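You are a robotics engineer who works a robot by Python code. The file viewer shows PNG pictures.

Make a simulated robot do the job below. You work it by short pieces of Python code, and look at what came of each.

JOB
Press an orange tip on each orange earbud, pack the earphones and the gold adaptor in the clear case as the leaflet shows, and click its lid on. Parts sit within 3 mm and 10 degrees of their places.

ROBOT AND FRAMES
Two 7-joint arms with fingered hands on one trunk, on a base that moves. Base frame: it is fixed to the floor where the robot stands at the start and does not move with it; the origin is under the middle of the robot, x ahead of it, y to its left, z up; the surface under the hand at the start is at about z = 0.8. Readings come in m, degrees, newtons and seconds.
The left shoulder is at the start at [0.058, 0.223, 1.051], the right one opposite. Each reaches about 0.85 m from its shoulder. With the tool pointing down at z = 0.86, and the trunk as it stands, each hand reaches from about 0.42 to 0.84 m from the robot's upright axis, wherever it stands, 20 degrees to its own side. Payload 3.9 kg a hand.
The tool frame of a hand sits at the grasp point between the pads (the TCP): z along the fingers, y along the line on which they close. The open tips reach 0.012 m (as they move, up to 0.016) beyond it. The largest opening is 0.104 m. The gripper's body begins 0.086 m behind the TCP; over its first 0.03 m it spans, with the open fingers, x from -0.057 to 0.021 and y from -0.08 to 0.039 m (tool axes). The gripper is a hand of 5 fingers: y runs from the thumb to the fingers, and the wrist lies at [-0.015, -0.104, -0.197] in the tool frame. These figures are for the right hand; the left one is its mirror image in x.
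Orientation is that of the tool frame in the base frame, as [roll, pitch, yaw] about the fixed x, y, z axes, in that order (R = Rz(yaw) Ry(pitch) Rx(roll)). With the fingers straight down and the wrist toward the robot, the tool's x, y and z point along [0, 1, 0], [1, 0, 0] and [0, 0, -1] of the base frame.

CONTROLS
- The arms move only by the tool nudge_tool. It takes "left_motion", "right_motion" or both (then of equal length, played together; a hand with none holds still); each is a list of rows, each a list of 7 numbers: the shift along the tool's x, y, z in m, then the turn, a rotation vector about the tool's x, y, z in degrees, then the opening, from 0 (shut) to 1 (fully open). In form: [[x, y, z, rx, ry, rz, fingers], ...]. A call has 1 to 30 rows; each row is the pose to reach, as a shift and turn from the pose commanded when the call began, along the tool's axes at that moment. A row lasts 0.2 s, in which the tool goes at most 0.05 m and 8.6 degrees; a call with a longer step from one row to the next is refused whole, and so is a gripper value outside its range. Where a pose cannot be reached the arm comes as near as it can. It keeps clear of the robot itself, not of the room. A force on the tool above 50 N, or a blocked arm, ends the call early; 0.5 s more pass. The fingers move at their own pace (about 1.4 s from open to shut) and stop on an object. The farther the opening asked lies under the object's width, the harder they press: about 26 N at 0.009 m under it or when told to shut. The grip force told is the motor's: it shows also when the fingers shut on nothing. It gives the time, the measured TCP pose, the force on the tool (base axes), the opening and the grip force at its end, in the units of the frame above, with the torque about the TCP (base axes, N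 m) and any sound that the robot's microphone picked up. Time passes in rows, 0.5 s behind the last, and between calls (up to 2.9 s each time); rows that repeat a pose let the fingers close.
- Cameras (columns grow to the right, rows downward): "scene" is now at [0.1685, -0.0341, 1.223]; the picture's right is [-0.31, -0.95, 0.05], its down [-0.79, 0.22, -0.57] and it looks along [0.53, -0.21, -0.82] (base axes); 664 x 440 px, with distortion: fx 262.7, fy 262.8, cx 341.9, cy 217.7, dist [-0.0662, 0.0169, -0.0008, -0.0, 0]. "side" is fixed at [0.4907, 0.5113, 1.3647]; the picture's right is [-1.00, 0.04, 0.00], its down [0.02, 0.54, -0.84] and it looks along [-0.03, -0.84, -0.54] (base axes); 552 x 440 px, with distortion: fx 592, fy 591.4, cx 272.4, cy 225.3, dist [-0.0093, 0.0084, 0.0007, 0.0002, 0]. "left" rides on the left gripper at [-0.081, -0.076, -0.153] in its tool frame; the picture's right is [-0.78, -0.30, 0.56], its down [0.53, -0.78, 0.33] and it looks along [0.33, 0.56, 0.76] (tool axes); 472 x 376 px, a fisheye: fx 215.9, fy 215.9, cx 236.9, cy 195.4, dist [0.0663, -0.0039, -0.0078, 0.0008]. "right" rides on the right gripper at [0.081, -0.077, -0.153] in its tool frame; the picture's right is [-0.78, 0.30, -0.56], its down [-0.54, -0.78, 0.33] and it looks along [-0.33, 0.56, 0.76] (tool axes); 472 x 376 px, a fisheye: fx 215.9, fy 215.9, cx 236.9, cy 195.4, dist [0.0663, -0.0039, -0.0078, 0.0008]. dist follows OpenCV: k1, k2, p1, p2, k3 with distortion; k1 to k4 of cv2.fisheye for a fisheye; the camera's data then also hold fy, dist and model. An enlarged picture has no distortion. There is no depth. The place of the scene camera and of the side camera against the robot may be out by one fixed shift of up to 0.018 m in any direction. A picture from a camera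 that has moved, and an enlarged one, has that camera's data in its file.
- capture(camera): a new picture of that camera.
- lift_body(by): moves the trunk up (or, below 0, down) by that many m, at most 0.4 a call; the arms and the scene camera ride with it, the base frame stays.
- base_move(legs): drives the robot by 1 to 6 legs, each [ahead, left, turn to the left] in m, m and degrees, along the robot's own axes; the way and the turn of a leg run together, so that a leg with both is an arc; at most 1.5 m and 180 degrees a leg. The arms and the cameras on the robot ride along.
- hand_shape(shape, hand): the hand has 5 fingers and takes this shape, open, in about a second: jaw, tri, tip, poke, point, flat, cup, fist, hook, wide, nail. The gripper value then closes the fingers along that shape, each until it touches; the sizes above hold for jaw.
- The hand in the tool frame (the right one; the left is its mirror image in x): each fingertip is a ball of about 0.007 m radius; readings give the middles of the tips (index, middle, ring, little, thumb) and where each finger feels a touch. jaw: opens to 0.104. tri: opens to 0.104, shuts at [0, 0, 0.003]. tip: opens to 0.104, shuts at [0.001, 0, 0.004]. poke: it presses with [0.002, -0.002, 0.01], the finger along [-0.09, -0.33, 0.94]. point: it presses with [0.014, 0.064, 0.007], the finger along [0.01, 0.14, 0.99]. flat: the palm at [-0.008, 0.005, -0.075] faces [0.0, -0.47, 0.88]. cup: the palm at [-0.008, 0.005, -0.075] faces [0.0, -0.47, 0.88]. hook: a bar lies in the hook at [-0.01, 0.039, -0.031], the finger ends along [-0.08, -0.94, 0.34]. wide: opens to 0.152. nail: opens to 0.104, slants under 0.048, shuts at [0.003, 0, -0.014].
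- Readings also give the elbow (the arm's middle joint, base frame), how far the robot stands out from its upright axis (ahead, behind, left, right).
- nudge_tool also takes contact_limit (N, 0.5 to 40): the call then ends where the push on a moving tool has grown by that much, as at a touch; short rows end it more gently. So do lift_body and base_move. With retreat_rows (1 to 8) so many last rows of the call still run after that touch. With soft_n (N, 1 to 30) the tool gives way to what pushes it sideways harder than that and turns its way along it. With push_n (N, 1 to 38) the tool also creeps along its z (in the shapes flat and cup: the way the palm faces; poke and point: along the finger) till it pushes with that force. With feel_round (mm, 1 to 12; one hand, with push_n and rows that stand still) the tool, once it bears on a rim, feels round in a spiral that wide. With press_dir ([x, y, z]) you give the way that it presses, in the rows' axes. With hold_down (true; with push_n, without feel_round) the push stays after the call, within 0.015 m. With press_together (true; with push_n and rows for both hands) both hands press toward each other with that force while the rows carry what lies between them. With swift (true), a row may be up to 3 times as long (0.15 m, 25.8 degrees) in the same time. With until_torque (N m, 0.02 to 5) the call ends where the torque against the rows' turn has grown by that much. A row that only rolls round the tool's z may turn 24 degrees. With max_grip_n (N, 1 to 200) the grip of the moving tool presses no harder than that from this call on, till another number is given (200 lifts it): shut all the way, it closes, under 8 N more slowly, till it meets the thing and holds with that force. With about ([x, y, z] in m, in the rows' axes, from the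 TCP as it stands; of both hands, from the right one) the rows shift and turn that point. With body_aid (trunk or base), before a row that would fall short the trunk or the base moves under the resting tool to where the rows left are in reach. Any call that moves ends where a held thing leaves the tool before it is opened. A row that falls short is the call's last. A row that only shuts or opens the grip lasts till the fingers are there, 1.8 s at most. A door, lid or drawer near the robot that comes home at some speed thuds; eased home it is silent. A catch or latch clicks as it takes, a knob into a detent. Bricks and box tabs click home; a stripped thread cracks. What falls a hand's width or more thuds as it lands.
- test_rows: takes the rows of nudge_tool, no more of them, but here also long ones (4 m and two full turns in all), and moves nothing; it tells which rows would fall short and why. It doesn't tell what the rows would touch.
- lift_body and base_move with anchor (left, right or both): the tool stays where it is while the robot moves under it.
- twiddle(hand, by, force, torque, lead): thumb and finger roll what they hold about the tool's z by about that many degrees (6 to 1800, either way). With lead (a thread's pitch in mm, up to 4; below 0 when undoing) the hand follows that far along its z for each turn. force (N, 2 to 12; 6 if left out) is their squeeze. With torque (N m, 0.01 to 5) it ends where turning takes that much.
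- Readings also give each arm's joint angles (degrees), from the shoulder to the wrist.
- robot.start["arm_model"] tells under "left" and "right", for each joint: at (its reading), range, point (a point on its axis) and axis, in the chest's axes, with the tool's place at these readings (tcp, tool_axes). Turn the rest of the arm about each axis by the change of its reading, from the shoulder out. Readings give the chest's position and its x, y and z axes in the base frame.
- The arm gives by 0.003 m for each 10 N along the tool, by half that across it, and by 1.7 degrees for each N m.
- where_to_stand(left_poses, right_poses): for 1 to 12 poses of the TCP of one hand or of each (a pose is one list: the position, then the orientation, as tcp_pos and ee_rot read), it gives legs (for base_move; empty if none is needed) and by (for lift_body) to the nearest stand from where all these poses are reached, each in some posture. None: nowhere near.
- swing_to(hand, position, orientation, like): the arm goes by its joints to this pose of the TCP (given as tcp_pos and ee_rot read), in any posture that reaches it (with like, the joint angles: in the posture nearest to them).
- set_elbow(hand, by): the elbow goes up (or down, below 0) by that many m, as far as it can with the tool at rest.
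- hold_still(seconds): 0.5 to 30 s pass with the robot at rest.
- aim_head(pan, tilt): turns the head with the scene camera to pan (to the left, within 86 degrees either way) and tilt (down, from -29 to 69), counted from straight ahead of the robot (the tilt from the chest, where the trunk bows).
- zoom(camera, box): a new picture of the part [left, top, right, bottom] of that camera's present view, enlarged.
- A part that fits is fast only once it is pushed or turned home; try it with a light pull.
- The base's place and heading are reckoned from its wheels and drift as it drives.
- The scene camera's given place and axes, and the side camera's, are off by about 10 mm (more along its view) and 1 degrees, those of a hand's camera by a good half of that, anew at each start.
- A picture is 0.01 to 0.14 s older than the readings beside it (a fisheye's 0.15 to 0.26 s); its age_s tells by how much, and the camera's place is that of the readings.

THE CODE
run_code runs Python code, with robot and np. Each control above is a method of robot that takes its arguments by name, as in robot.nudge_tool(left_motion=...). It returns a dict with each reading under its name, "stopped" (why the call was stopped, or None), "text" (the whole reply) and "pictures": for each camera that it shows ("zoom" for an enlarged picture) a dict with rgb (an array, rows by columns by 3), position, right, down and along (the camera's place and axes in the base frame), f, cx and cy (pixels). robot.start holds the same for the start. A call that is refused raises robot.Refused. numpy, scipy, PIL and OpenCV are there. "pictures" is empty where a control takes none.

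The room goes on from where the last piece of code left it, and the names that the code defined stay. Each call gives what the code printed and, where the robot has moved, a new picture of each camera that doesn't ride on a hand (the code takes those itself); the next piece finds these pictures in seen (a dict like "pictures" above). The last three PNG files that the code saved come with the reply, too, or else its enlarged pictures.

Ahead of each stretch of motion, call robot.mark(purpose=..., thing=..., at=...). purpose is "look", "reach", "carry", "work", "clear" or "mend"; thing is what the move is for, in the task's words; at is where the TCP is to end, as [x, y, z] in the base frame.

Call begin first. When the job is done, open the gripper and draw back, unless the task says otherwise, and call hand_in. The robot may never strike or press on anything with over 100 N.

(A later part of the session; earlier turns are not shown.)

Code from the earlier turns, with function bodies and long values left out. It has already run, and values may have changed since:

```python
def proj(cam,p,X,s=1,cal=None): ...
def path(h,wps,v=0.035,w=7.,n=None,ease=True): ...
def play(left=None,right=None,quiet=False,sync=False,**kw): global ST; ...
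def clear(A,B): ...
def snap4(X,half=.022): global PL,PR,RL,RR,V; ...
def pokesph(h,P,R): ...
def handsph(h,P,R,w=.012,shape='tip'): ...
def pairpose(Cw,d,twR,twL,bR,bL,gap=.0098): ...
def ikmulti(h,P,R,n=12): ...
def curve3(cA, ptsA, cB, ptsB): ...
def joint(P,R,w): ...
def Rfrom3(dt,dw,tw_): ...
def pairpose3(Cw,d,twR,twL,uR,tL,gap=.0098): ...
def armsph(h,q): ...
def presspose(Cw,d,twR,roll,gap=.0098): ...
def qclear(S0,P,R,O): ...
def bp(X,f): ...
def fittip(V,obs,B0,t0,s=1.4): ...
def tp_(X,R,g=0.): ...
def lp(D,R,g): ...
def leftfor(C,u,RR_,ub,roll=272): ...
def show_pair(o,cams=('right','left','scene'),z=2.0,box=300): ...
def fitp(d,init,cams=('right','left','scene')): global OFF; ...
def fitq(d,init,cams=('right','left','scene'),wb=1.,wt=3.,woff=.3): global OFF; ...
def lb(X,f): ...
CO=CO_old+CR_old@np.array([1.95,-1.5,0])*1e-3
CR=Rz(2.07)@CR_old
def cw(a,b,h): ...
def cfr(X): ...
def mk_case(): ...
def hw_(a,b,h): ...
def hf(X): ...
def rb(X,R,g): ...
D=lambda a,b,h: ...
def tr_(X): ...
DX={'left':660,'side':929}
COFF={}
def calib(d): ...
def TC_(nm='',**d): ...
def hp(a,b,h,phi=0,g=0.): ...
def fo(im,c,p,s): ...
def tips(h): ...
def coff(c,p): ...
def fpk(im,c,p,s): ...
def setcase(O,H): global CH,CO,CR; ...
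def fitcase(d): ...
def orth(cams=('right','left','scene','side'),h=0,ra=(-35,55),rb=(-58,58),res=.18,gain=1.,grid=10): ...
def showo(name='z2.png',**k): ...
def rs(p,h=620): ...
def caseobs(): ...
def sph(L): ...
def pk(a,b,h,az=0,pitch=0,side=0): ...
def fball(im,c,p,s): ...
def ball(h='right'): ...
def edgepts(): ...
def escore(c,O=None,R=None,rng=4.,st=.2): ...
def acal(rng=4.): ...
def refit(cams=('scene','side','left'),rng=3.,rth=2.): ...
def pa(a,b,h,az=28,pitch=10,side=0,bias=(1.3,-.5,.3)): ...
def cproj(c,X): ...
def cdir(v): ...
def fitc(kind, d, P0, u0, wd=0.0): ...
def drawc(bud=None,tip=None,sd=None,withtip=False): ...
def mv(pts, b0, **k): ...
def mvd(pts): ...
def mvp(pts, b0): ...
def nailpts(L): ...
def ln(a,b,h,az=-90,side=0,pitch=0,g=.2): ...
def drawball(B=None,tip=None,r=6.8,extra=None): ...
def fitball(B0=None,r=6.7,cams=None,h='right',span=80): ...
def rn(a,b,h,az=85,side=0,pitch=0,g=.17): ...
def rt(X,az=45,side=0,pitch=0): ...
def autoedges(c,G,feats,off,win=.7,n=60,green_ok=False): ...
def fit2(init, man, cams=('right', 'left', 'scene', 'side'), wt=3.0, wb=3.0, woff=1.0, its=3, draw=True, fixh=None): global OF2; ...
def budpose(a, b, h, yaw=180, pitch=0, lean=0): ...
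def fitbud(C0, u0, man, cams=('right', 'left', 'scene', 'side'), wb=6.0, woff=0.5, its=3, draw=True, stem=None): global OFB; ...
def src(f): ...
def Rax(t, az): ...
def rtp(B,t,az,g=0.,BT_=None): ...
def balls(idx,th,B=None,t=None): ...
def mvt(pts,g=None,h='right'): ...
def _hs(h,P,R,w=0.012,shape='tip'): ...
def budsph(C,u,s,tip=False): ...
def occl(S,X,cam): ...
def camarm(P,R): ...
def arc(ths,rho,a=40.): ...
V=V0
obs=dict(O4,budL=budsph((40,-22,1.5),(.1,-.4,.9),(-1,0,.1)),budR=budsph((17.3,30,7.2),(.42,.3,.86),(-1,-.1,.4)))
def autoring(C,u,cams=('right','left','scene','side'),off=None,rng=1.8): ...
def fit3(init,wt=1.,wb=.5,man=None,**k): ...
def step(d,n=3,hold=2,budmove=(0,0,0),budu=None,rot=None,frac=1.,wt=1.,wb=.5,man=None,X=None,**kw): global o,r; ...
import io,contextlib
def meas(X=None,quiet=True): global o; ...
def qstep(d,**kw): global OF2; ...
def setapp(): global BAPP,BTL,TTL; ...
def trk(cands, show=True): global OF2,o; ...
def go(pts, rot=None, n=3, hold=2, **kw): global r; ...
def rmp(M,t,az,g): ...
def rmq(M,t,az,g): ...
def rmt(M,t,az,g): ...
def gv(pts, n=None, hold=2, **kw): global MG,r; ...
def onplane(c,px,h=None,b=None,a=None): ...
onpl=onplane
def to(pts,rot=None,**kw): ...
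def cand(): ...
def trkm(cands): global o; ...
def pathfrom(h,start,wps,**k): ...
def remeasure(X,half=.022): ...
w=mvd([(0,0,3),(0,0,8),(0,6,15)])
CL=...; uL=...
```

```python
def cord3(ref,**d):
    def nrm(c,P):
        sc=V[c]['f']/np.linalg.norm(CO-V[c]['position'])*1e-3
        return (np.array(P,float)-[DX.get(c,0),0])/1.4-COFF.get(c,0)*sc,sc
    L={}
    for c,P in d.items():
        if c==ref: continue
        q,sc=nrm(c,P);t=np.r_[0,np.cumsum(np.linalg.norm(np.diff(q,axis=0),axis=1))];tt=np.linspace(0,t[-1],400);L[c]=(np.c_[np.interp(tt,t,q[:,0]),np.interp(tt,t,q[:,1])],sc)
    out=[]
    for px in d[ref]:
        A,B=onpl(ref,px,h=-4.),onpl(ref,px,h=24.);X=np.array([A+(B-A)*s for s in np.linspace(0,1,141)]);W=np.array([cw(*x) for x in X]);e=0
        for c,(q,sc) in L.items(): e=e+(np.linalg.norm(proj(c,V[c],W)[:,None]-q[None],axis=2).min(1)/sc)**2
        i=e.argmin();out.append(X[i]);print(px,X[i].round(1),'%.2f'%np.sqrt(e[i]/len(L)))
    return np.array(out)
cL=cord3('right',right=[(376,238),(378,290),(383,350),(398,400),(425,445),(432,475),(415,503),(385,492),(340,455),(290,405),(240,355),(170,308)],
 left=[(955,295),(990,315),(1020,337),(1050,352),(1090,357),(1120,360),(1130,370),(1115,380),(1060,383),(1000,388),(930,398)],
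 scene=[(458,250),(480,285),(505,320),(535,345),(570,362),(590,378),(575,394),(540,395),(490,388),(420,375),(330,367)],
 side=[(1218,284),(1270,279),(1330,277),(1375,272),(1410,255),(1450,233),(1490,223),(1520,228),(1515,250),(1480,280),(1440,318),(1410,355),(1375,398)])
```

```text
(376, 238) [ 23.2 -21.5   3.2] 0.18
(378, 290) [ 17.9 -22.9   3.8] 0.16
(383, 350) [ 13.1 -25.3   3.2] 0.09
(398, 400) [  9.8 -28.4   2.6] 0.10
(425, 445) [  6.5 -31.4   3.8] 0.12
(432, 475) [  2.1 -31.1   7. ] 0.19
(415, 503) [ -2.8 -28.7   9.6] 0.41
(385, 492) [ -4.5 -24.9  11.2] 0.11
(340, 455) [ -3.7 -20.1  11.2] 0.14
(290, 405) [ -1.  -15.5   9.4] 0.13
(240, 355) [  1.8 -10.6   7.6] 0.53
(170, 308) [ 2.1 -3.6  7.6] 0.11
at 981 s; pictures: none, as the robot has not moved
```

```python
def chain(P,r=.9,n=4):
    P=np.array(P,float);return sph([(*(P[i]+(P[i+1]-P[i])*t),r) for i in range(len(P)-1) for t in np.arange(n)/n])
obs['budL']=budsph(cfr(CL),uL@CR,(-1,0,.15),True)
ob2=dict(case=obs['case'],arch=chain(cL[5:]),budL=obs['budL'][[0,1,8]],budR=obs['budR'],hank=sph([(0,b,1,8) for b in range(-24,25,6)]))
for az,pi in ((5,18),(5,12),(5,8),(25,14),(45,14),(-10,14)):
    q=pk(20,-21.5,7.3,az=az,pitch=pi);S=handsph('right',q[0],q[1],0,'poke');print(az,pi,{k:clear(S,v) for k,v in ob2.items()})
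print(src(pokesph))
```

```text
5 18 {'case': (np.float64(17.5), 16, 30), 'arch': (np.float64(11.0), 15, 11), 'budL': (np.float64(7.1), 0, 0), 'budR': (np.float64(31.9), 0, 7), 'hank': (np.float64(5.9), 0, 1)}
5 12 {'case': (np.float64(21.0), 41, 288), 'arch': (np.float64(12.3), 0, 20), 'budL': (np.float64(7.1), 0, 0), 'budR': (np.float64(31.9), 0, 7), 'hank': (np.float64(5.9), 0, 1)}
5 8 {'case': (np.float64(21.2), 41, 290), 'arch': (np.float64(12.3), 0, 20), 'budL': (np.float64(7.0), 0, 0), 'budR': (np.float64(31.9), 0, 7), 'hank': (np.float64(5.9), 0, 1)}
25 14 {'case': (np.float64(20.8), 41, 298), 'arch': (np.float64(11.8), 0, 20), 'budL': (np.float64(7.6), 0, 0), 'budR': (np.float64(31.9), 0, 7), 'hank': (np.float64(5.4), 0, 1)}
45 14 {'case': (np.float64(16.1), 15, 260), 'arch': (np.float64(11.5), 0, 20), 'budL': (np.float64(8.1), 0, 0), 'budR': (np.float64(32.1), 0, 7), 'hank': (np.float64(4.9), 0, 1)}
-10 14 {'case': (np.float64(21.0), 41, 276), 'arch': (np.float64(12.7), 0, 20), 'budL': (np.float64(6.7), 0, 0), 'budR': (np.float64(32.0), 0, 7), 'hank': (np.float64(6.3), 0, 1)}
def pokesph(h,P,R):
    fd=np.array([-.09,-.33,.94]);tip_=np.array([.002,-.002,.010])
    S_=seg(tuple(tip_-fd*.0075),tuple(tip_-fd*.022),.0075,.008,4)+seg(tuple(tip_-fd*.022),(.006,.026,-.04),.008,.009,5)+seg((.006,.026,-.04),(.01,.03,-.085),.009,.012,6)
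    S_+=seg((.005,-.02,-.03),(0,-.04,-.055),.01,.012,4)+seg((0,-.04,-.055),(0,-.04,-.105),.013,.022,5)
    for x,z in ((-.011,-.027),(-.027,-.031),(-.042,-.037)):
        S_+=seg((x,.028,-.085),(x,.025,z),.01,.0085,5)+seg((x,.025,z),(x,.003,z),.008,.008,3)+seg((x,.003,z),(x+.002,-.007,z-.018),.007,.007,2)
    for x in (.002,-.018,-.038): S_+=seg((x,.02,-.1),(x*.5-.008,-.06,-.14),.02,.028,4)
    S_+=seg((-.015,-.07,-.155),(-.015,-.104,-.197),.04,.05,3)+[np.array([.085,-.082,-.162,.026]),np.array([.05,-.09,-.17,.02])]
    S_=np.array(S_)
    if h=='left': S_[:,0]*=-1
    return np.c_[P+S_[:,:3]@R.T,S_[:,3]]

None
at 981 s; pictures: none, as the robot has not moved
```

```python
with contextlib.redirect_stdout(io.StringIO()): snap4(cw(38,-24,22),.022)
b0=fitball(cams=('left','side','right'))
w=mv([(24,-21.3,20),(20.2,-21,13.8)],b0)
robot.mark(purpose="reach",thing="left earbud's stem",at=w[-1][0].round(4).tolist())
pl=path('right',w,n=5)
r=play(right=pl+[pl[-1]]*2,contact_limit=3)
remeasure(cw(26,-22,5))
b1=fitball(cams=('left','side','right'))
CL,uL=fitbud(cfr(CL),uL@CR,{},cams=('right','left','side'),woff=.05)
```

```text
ball seen [ 40.  -23.1  26.6] r 6.7 kin [ 39.3 -23.1  25.4] n {'left': 21, 'side': 17, 'right': 20} rms 0.15
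right [ 0.4836 -0.3065  0.8364] [161.8  -0.1  77.7] dev mm [-0.3  0.1 -0.3] deg 0.2 F [0.0, 0.0, 0.5] w 0.0 g 0.1
    q [ 100   76 -104  135   24  -70   88] idx [0.0034, 0.0001, 0.0029] th [0.0062, -0.0026, -0.041]
  > left_mean force: [-0.06, 0.55, -0.05]
  > right_mean force: [0.02, 0.07, -0.34]
  > right joints allow a turn about the tool's z of: [90.0, -250.0]
case moved [0.03 0.33 0.48] score 230 CH -16.9
offsets right [-1.4  0. ] (43) | left [0.  0.6] (68) | scene [-1.  0.] (63) | side [0.  0.2] (82)
ball seen [ 19.9 -21.1  13.9] r 6.7 kin [ 18.2 -20.6  13.2] n {'left': 8, 'side': 8, 'right': 0} rms 0.09
n {'right': 27, 'left': 37, 'side': 63} med 0.63 off [[-1.3, -0.1], [0.0, 0.6], [0.0, 0.2]]
bud [ 39.4 -23.2   1.9] axis [ 0.125 -0.982  0.142] elev 8.1 yaw 7.3 dome centre [ 40.6 -32.8   3.2]
at 983 s; pictures: scene, side, z0.png, z1.png, z2.png
```

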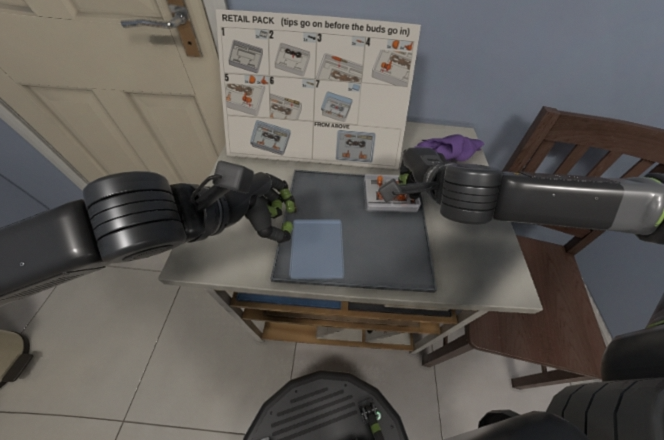

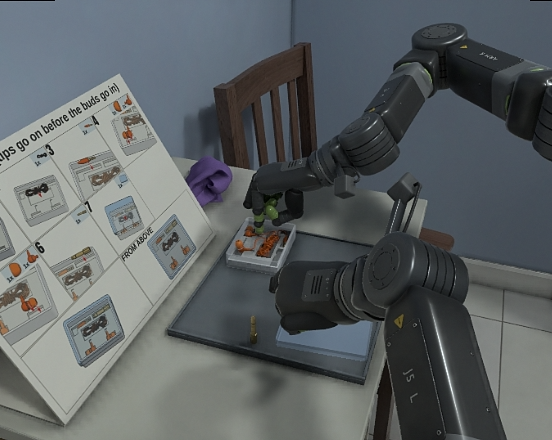

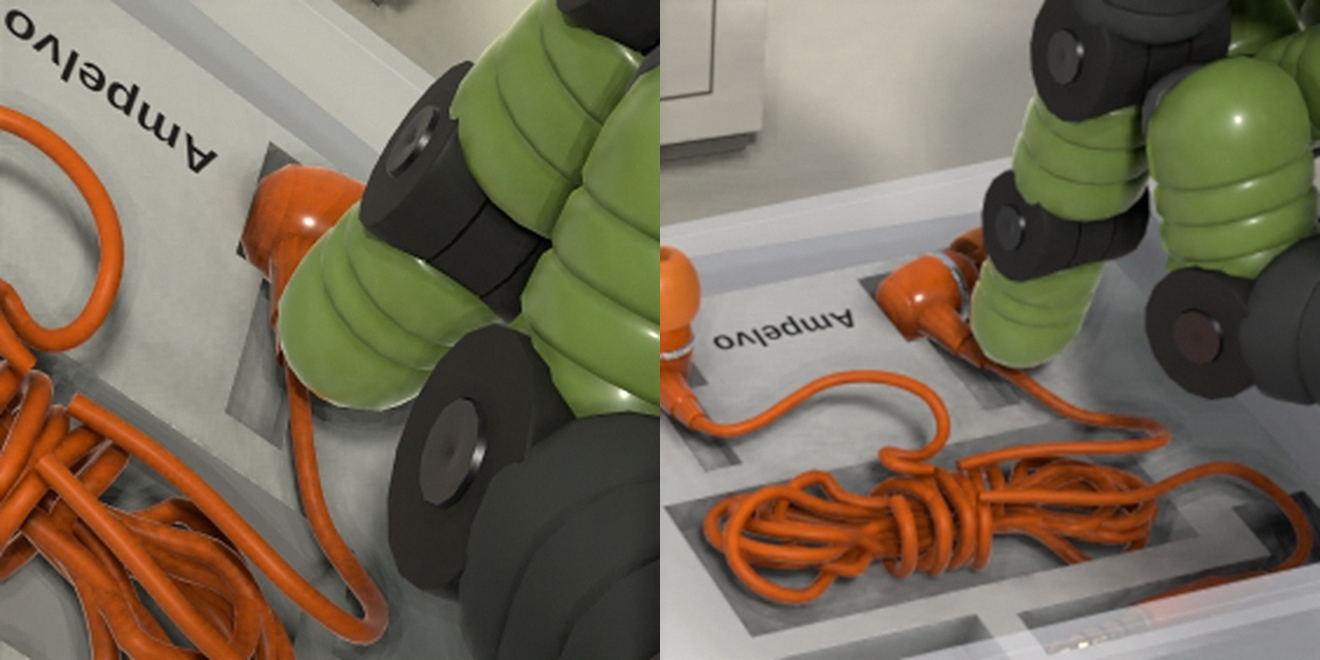

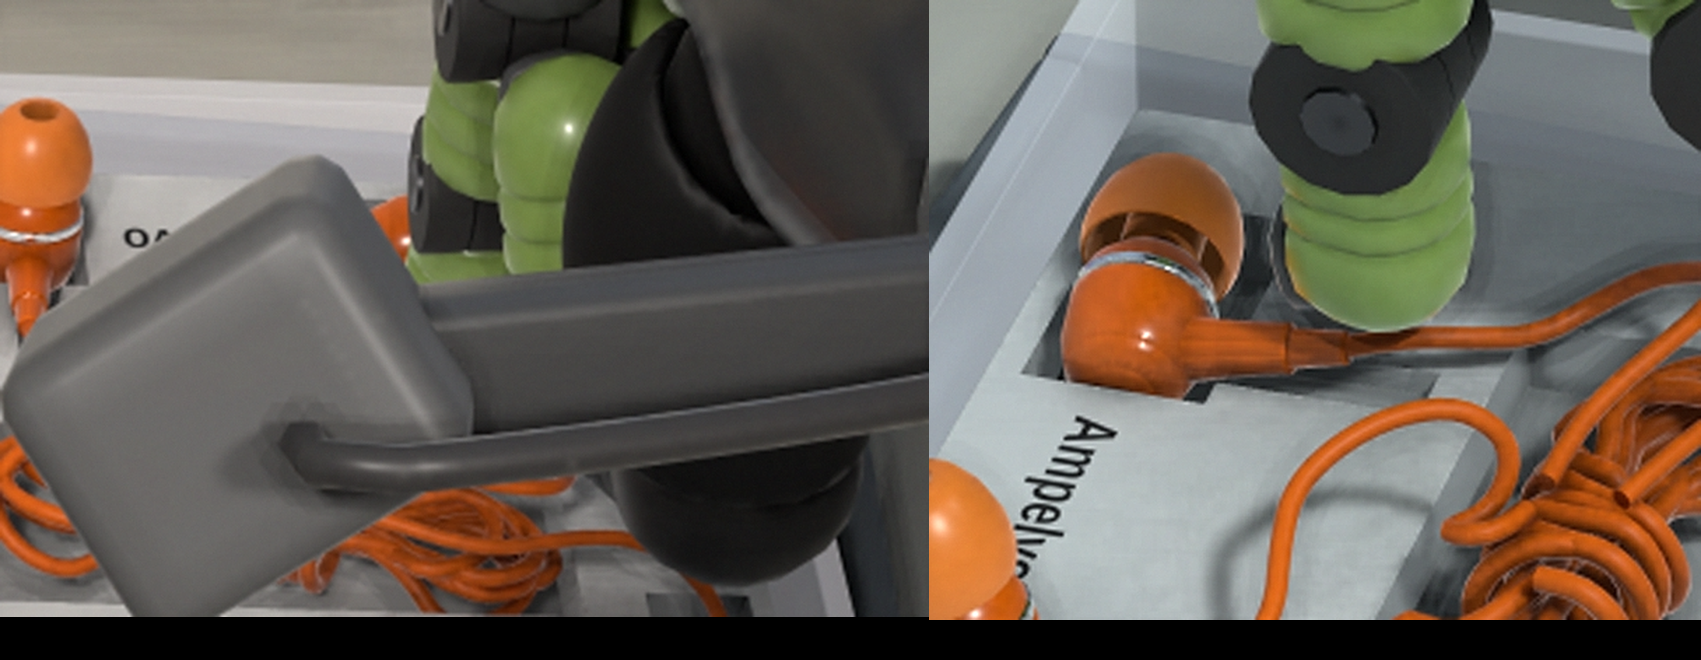

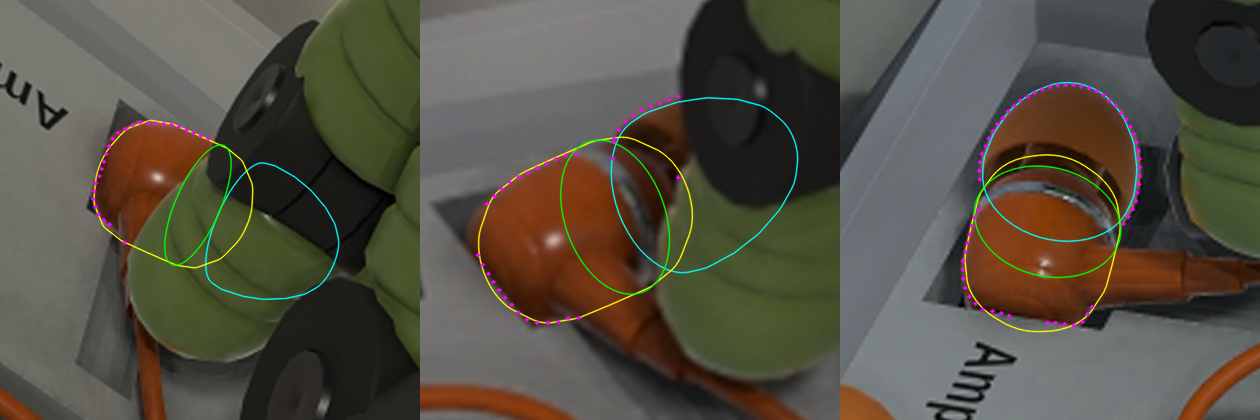

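```python
w=mvd([(0,0,-2.4),(0,-.3,-3.8),(0,-.6,-5.0),(0,-.9,-6.1)])
robot.mark(purpose="work",thing="press the left earbud's stem into its channel",at=w[-1][0].round(4).tolist())
r=play(right=w+[w[-1]]*2,contact_limit=2.5)
with contextlib.redirect_stdout(io.StringIO()): snap4(cw(26,-22,5),.022)
b1=fitball(cams=('left','side'))
CL,uL=fitbud(cfr(CL),uL@CR,{},cams=('right','left','side'),woff=.1)
```

```text
right [ 0.4843 -0.3075  0.831 ] [161.8  -0.1  77.7] dev mm [ 0.7 -0.1  0.4] deg 0.2 F [0.9, 0.4, 0.1] w 0.0 g 0.1
    q [  99   76 -104  135   23  -70   89] idx [0.002, -0.0001, 0.0029] th [0.0062, -0.0026, -0.041]
  > left_mean force: [0.15, -0.32, -0.38]
  > right_mean force: [-0.09, 0.53, 1.26]
  > right joints allow a turn about the tool's z of: [90.0, -250.0]
ball seen [ 19.  -20.2   9. ] r 6.7 kin [ 19.8 -21.9   7.3] n {'left': 4, 'side': 4} rms 0.08
n {'right': 25, 'left': 36, 'side': 64} med 0.54 off [[-0.2, -0.1], [0.0, 0.6], [0.0, 0.2]]
bud [ 39.6 -23.3   1.7] axis [ 0.111 -0.953  0.282] elev 16.4 yaw 6.7 dome centre [ 40.7 -32.5   4.5]
at 984 s; pictures: scene, side, z0.png, z1.png, z2.png
```

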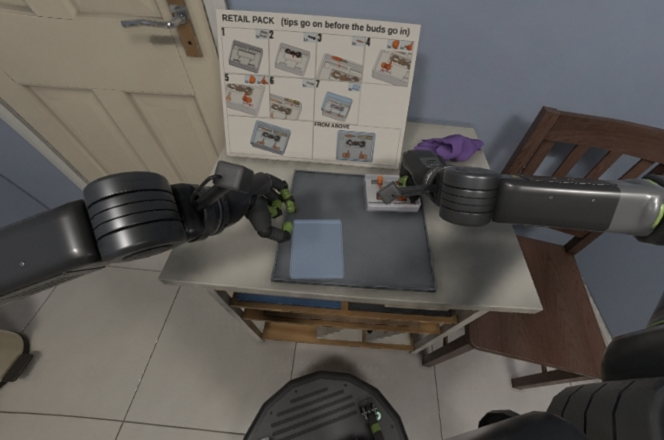

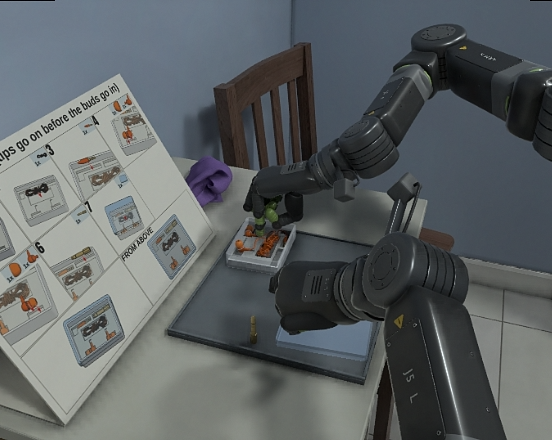

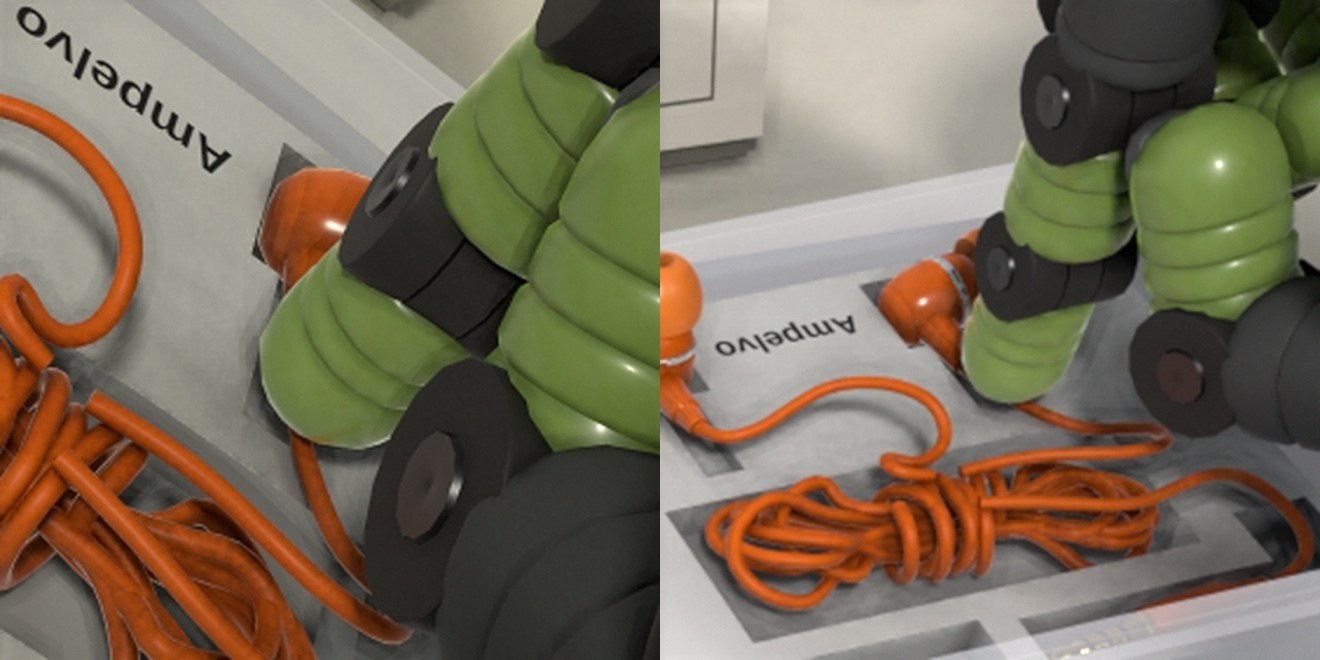

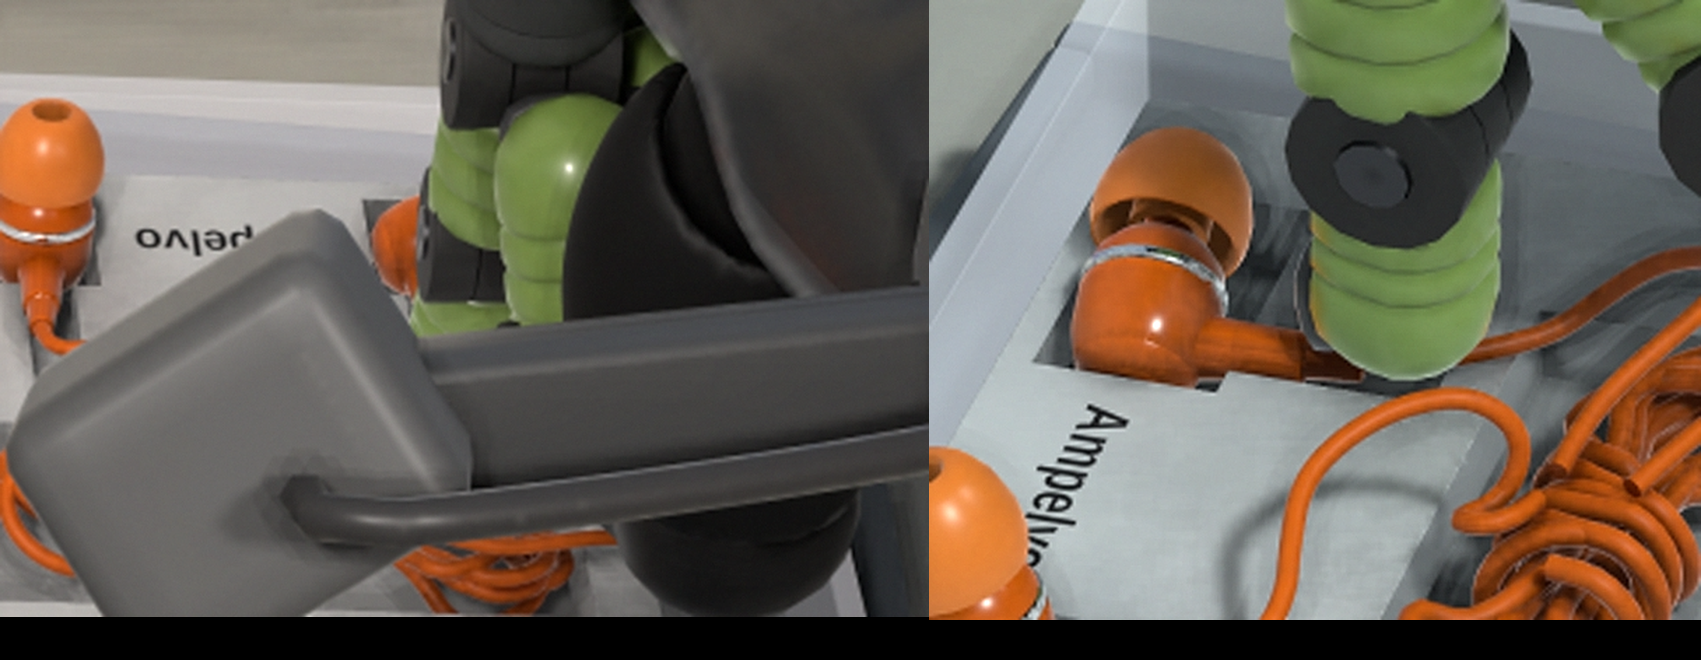

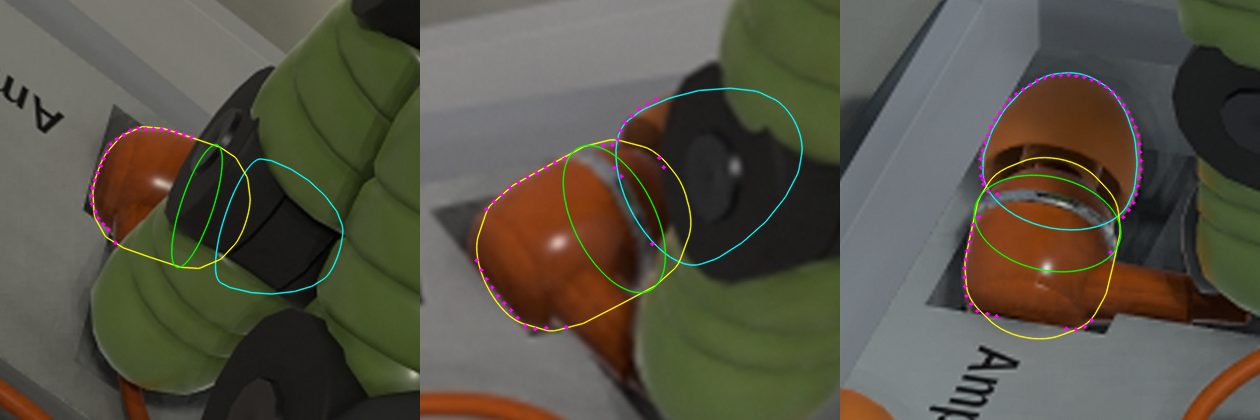

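```python
w=mvd([(0,-1,0.1),(0,-2,.3)])
r=play(right=w+[w[-1]]*2,contact_limit=2.5)
with contextlib.redirect_stdout(io.StringIO()): snap4(cw(26,-22,5),.022)
b1=fitball(cams=('left','side'))
CL,uL=fitbud(cfr(CL),uL@CR,{},cams=('right','left','side'),woff=.1)
```

```text
right [ 0.4833 -0.3094  0.831 ] [161.8  -0.1  77.7] dev mm [ 0.3 -0.1  0.1] deg 0.2 F [-0.5, -0.1, 0.8] w 0.0 g 0.1
    q [  99   76 -104  135   23  -70   88] idx [0.0019, 0.0021, 0.0032] th [0.0062, -0.0026, -0.041]
  > left_mean force: [0.37, -0.03, -0.17]
  > right_mean force: [0.38, -0.15, 0.25]
  > right_touch: [[0.0041, 0.0047, 0.0111], -, -, -, -]
  > right joints allow a turn about the tool's z of: [90.0, -250.0]
ball seen [ 21.4 -22.8   9.7] r 6.7 kin [ 20.3 -24.    8. ] n {'left': 5, 'side': 7} rms 0.07
n {'right': 26, 'left': 39, 'side': 65} med 0.53 off [[0.2, -0.1], [0.0, 0.6], [0.0, 0.2]]
bud [ 39.3 -22.6   2.1] axis [ 0.114 -0.947  0.301] elev 17.5 yaw 6.9 dome centre [ 40.4 -31.8   5. ]
at 985 s; pictures: scene, side, z0.png, z1.png, z2.png
```

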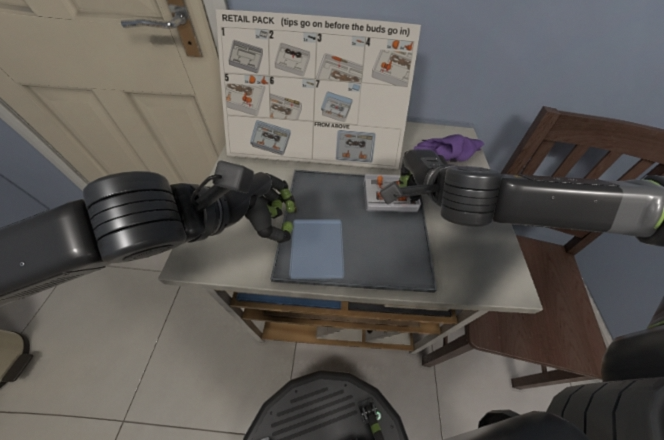

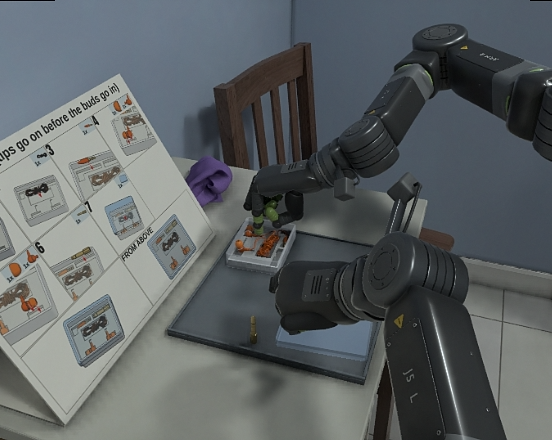

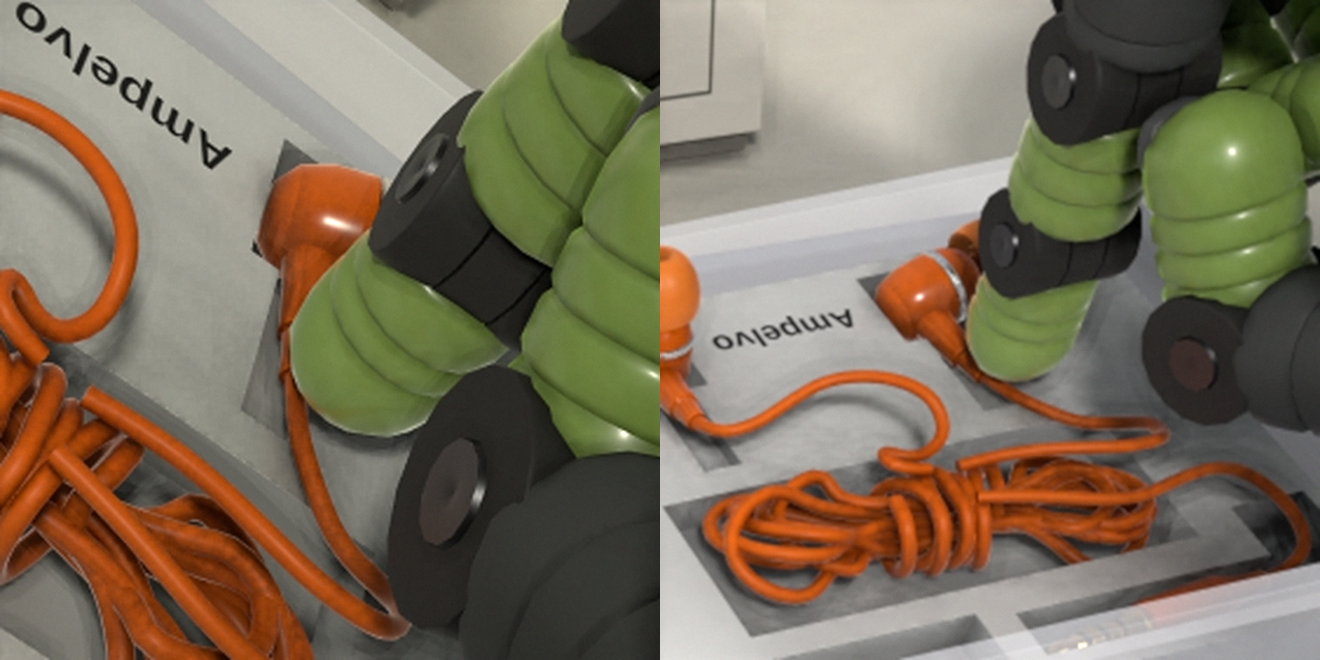

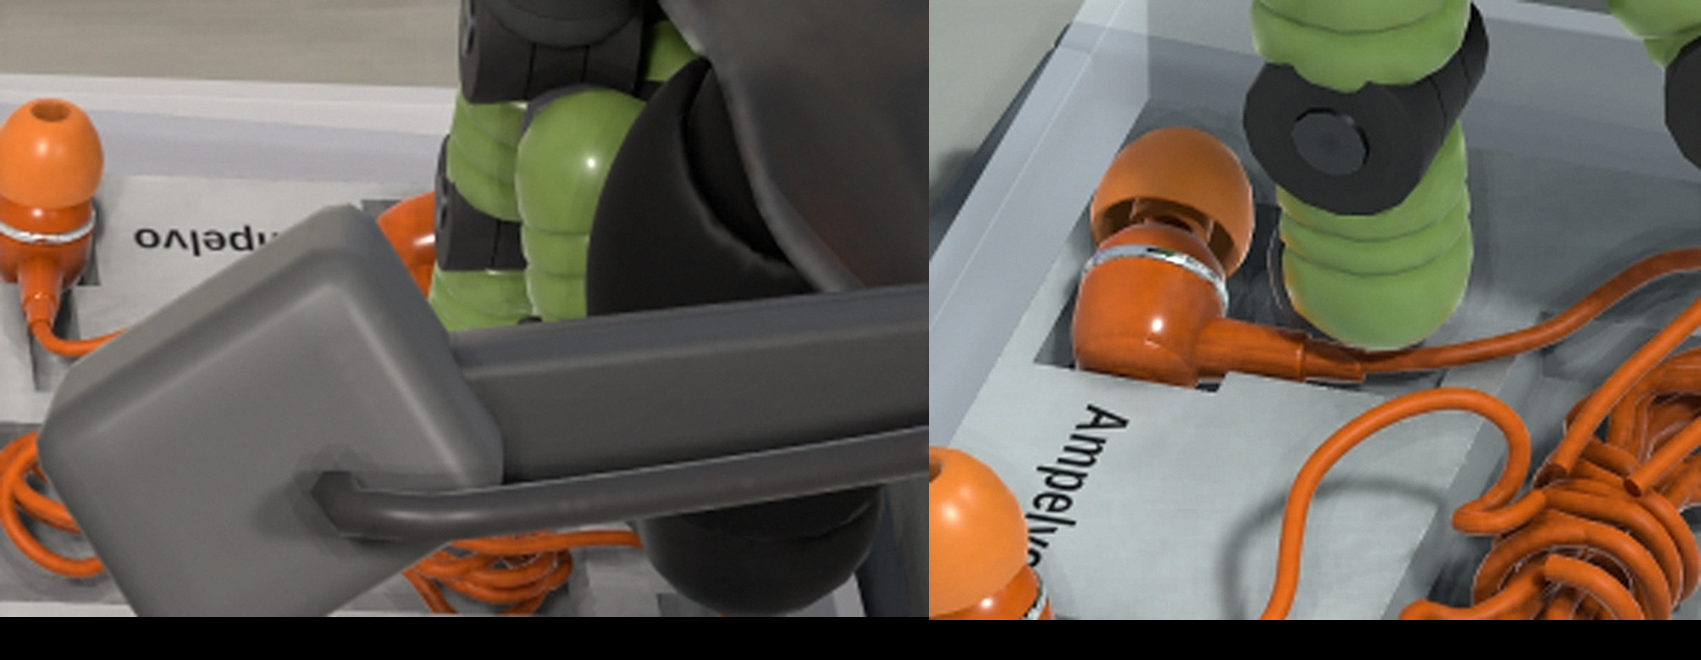

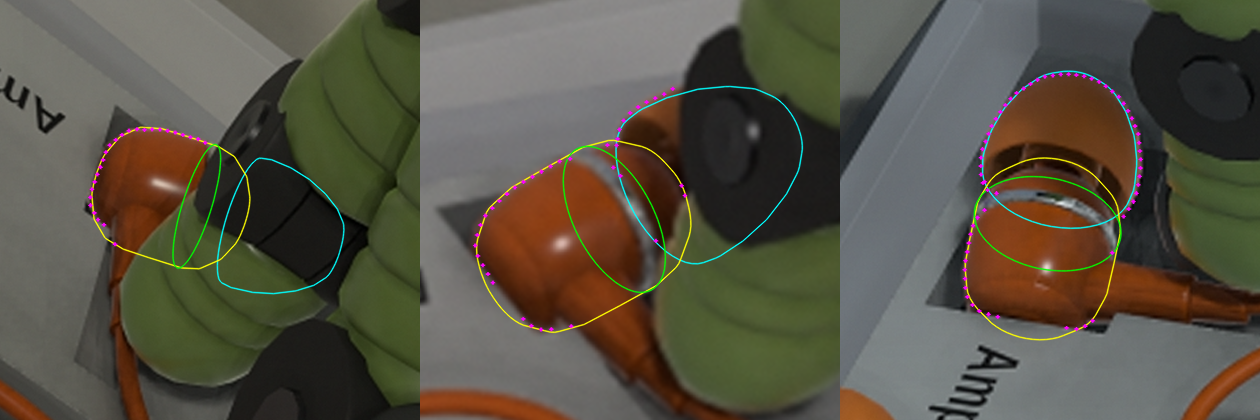

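```python
b0=np.array([20.4,-23.3,8.3]) # commanded place, as seen when free
w=mv([(20.4,-23.3,13),(26,-26,19.5),(36,-30,22),(40.6,-31.5,20.8)],b0)
robot.mark(purpose="reach",thing="left earbud's tip",at=w[-1][0].round(4).tolist())
r=play(right=w+[w[-1]]*3)
remeasure(cw(34,-26,7))
b1=fitball(cams=('left','side','right'))
CL,uL=fitbud(cfr(CL),uL@CR,{},cams=('right','left','side'),woff=.05)
```

```text
right [ 0.5021 -0.3234  0.8437] [161.8  -0.1  77.7] dev mm [ 2.2 -0.3  0.3] deg 0.2 F [0.1, 0.4, 0.5] w 0.0 g 0.1
    q [ 100   76 -102  131   27  -67   84] idx [0.0019, 0.0005, 0.0023] th [0.0062, -0.0026, -0.041]
  > left_mean force: [-0.07, 0.18, 0.15]
  > right_mean force: [0.01, 0.25, 0.03]
  > right joints allow a turn about the tool's z of: [100.0, -240.0]
case moved [-0.08 -0.26 -0.07] score 265 CH -17.0
offsets right [0.4 0. ] (57) | left [-0.2  0.6] (80) | scene [-1.2  0.2] (87) | side [0.  0.2] (85)
ball seen [ 40.8 -32.   20.8] r 6.7 kin [ 40.3 -32.   20.6] n {'left': 19, 'side': 12, 'right': 13} rms 0.21
n {'right': 72, 'left': 78, 'side': 63} med 0.70 off [[0.2, 0.0], [-0.2, 0.6], [-0.0, 0.2]]
bud [ 39.8 -23.    1.6] axis [ 0.107 -0.941  0.321] elev 18.7 yaw 6.5 dome centre [ 40.8 -32.1   4.7]
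at 987 s; pictures: scene, side, z0.png, z1.png, z2.png
```

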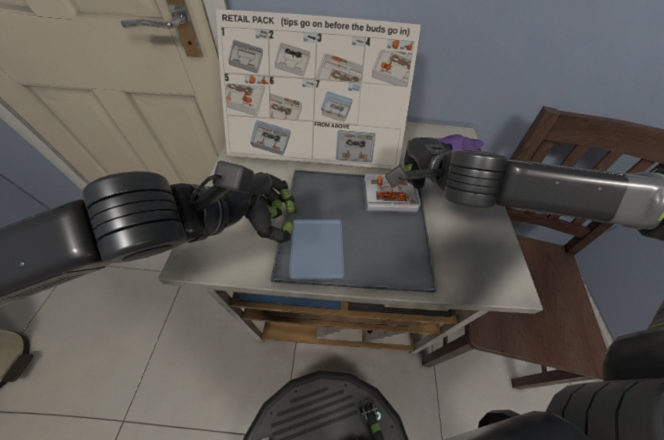

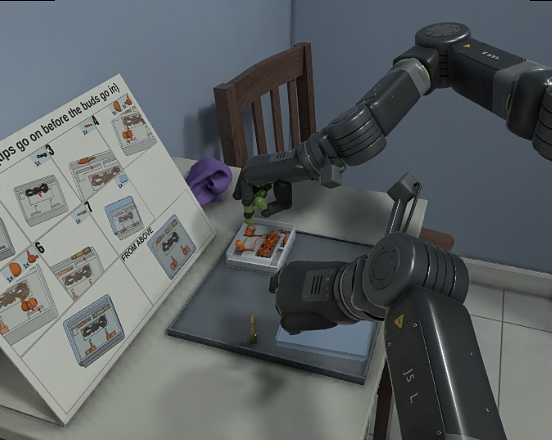

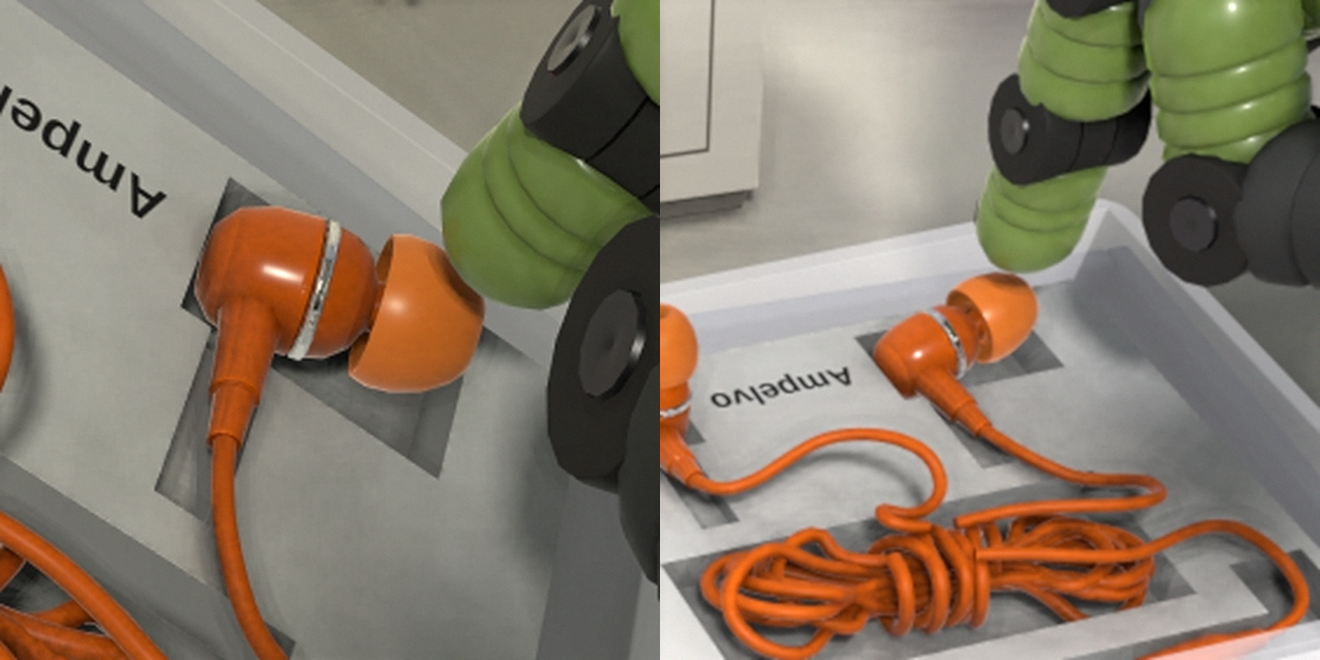

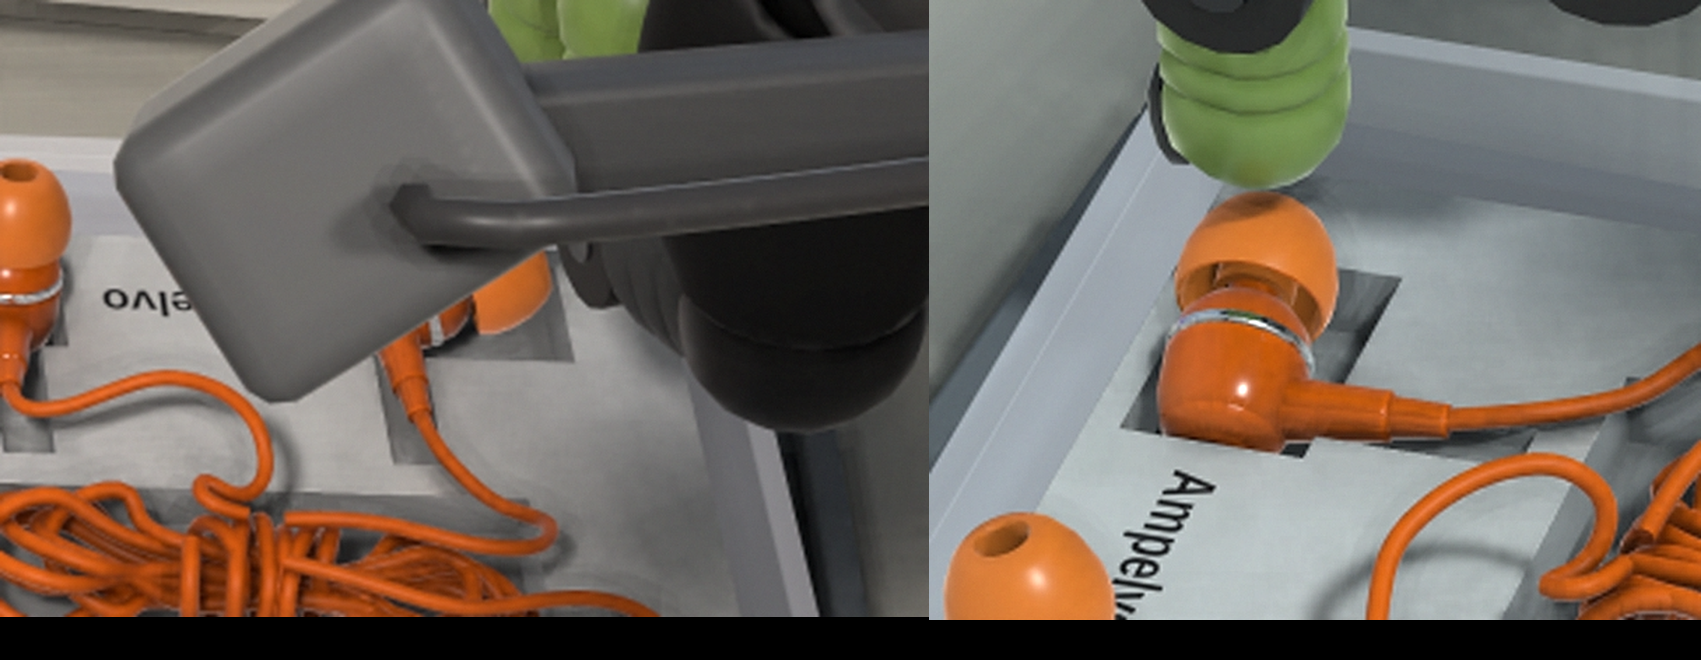

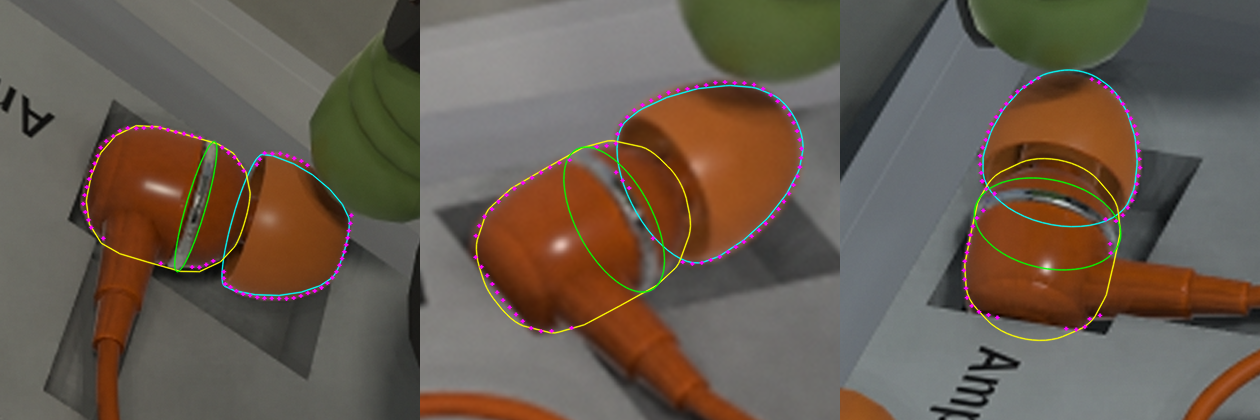

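```python
CL,uL=fitbud(cfr(CL),uL@CR,{},cams=('right','left','side'),woff=.05,stem=dict(right=(225,436),left=(985,427),side=(1452,417),scene=(422,415)),draw=False)
r=robot.hold_still(seconds=6)
with contextlib.redirect_stdout(io.StringIO()): snap4(cw(34,-26,7),.022)
CL,uL=fitbud(cfr(CL),uL@CR,{},cams=('right','left','side'),woff=.05,draw=False)
```

```text
n {'right': 72, 'left': 79, 'side': 63} med 0.71 off [[0.2, 0.0], [-0.2, 0.6], [-0.0, 0.2]]
bud [ 39.8 -22.9   1.6] axis [ 0.107 -0.941  0.321] elev 18.7 yaw 6.5 dome centre [ 40.8 -32.1   4.7]
stem end [ 23.1 -22.2   1.5] [-0.   0.5  0.   0.1 -0.3 -0.3 -0.3 -0.1]
stem dir [-0.994 -0.099  0.041] elev 2.3 total angle off 19.8
n {'right': 71, 'left': 74, 'side': 62} med 0.64 off [[0.2, -0.2], [-0.2, 0.6], [-0.0, 0.2]]
bud [ 39.8 -23.    1.6] axis [ 0.105 -0.942  0.32 ] elev 18.6 yaw 6.3 dome centre [ 40.8 -32.2   4.7]
at 993 s; pictures: scene, side, z0.png, z1.png
```

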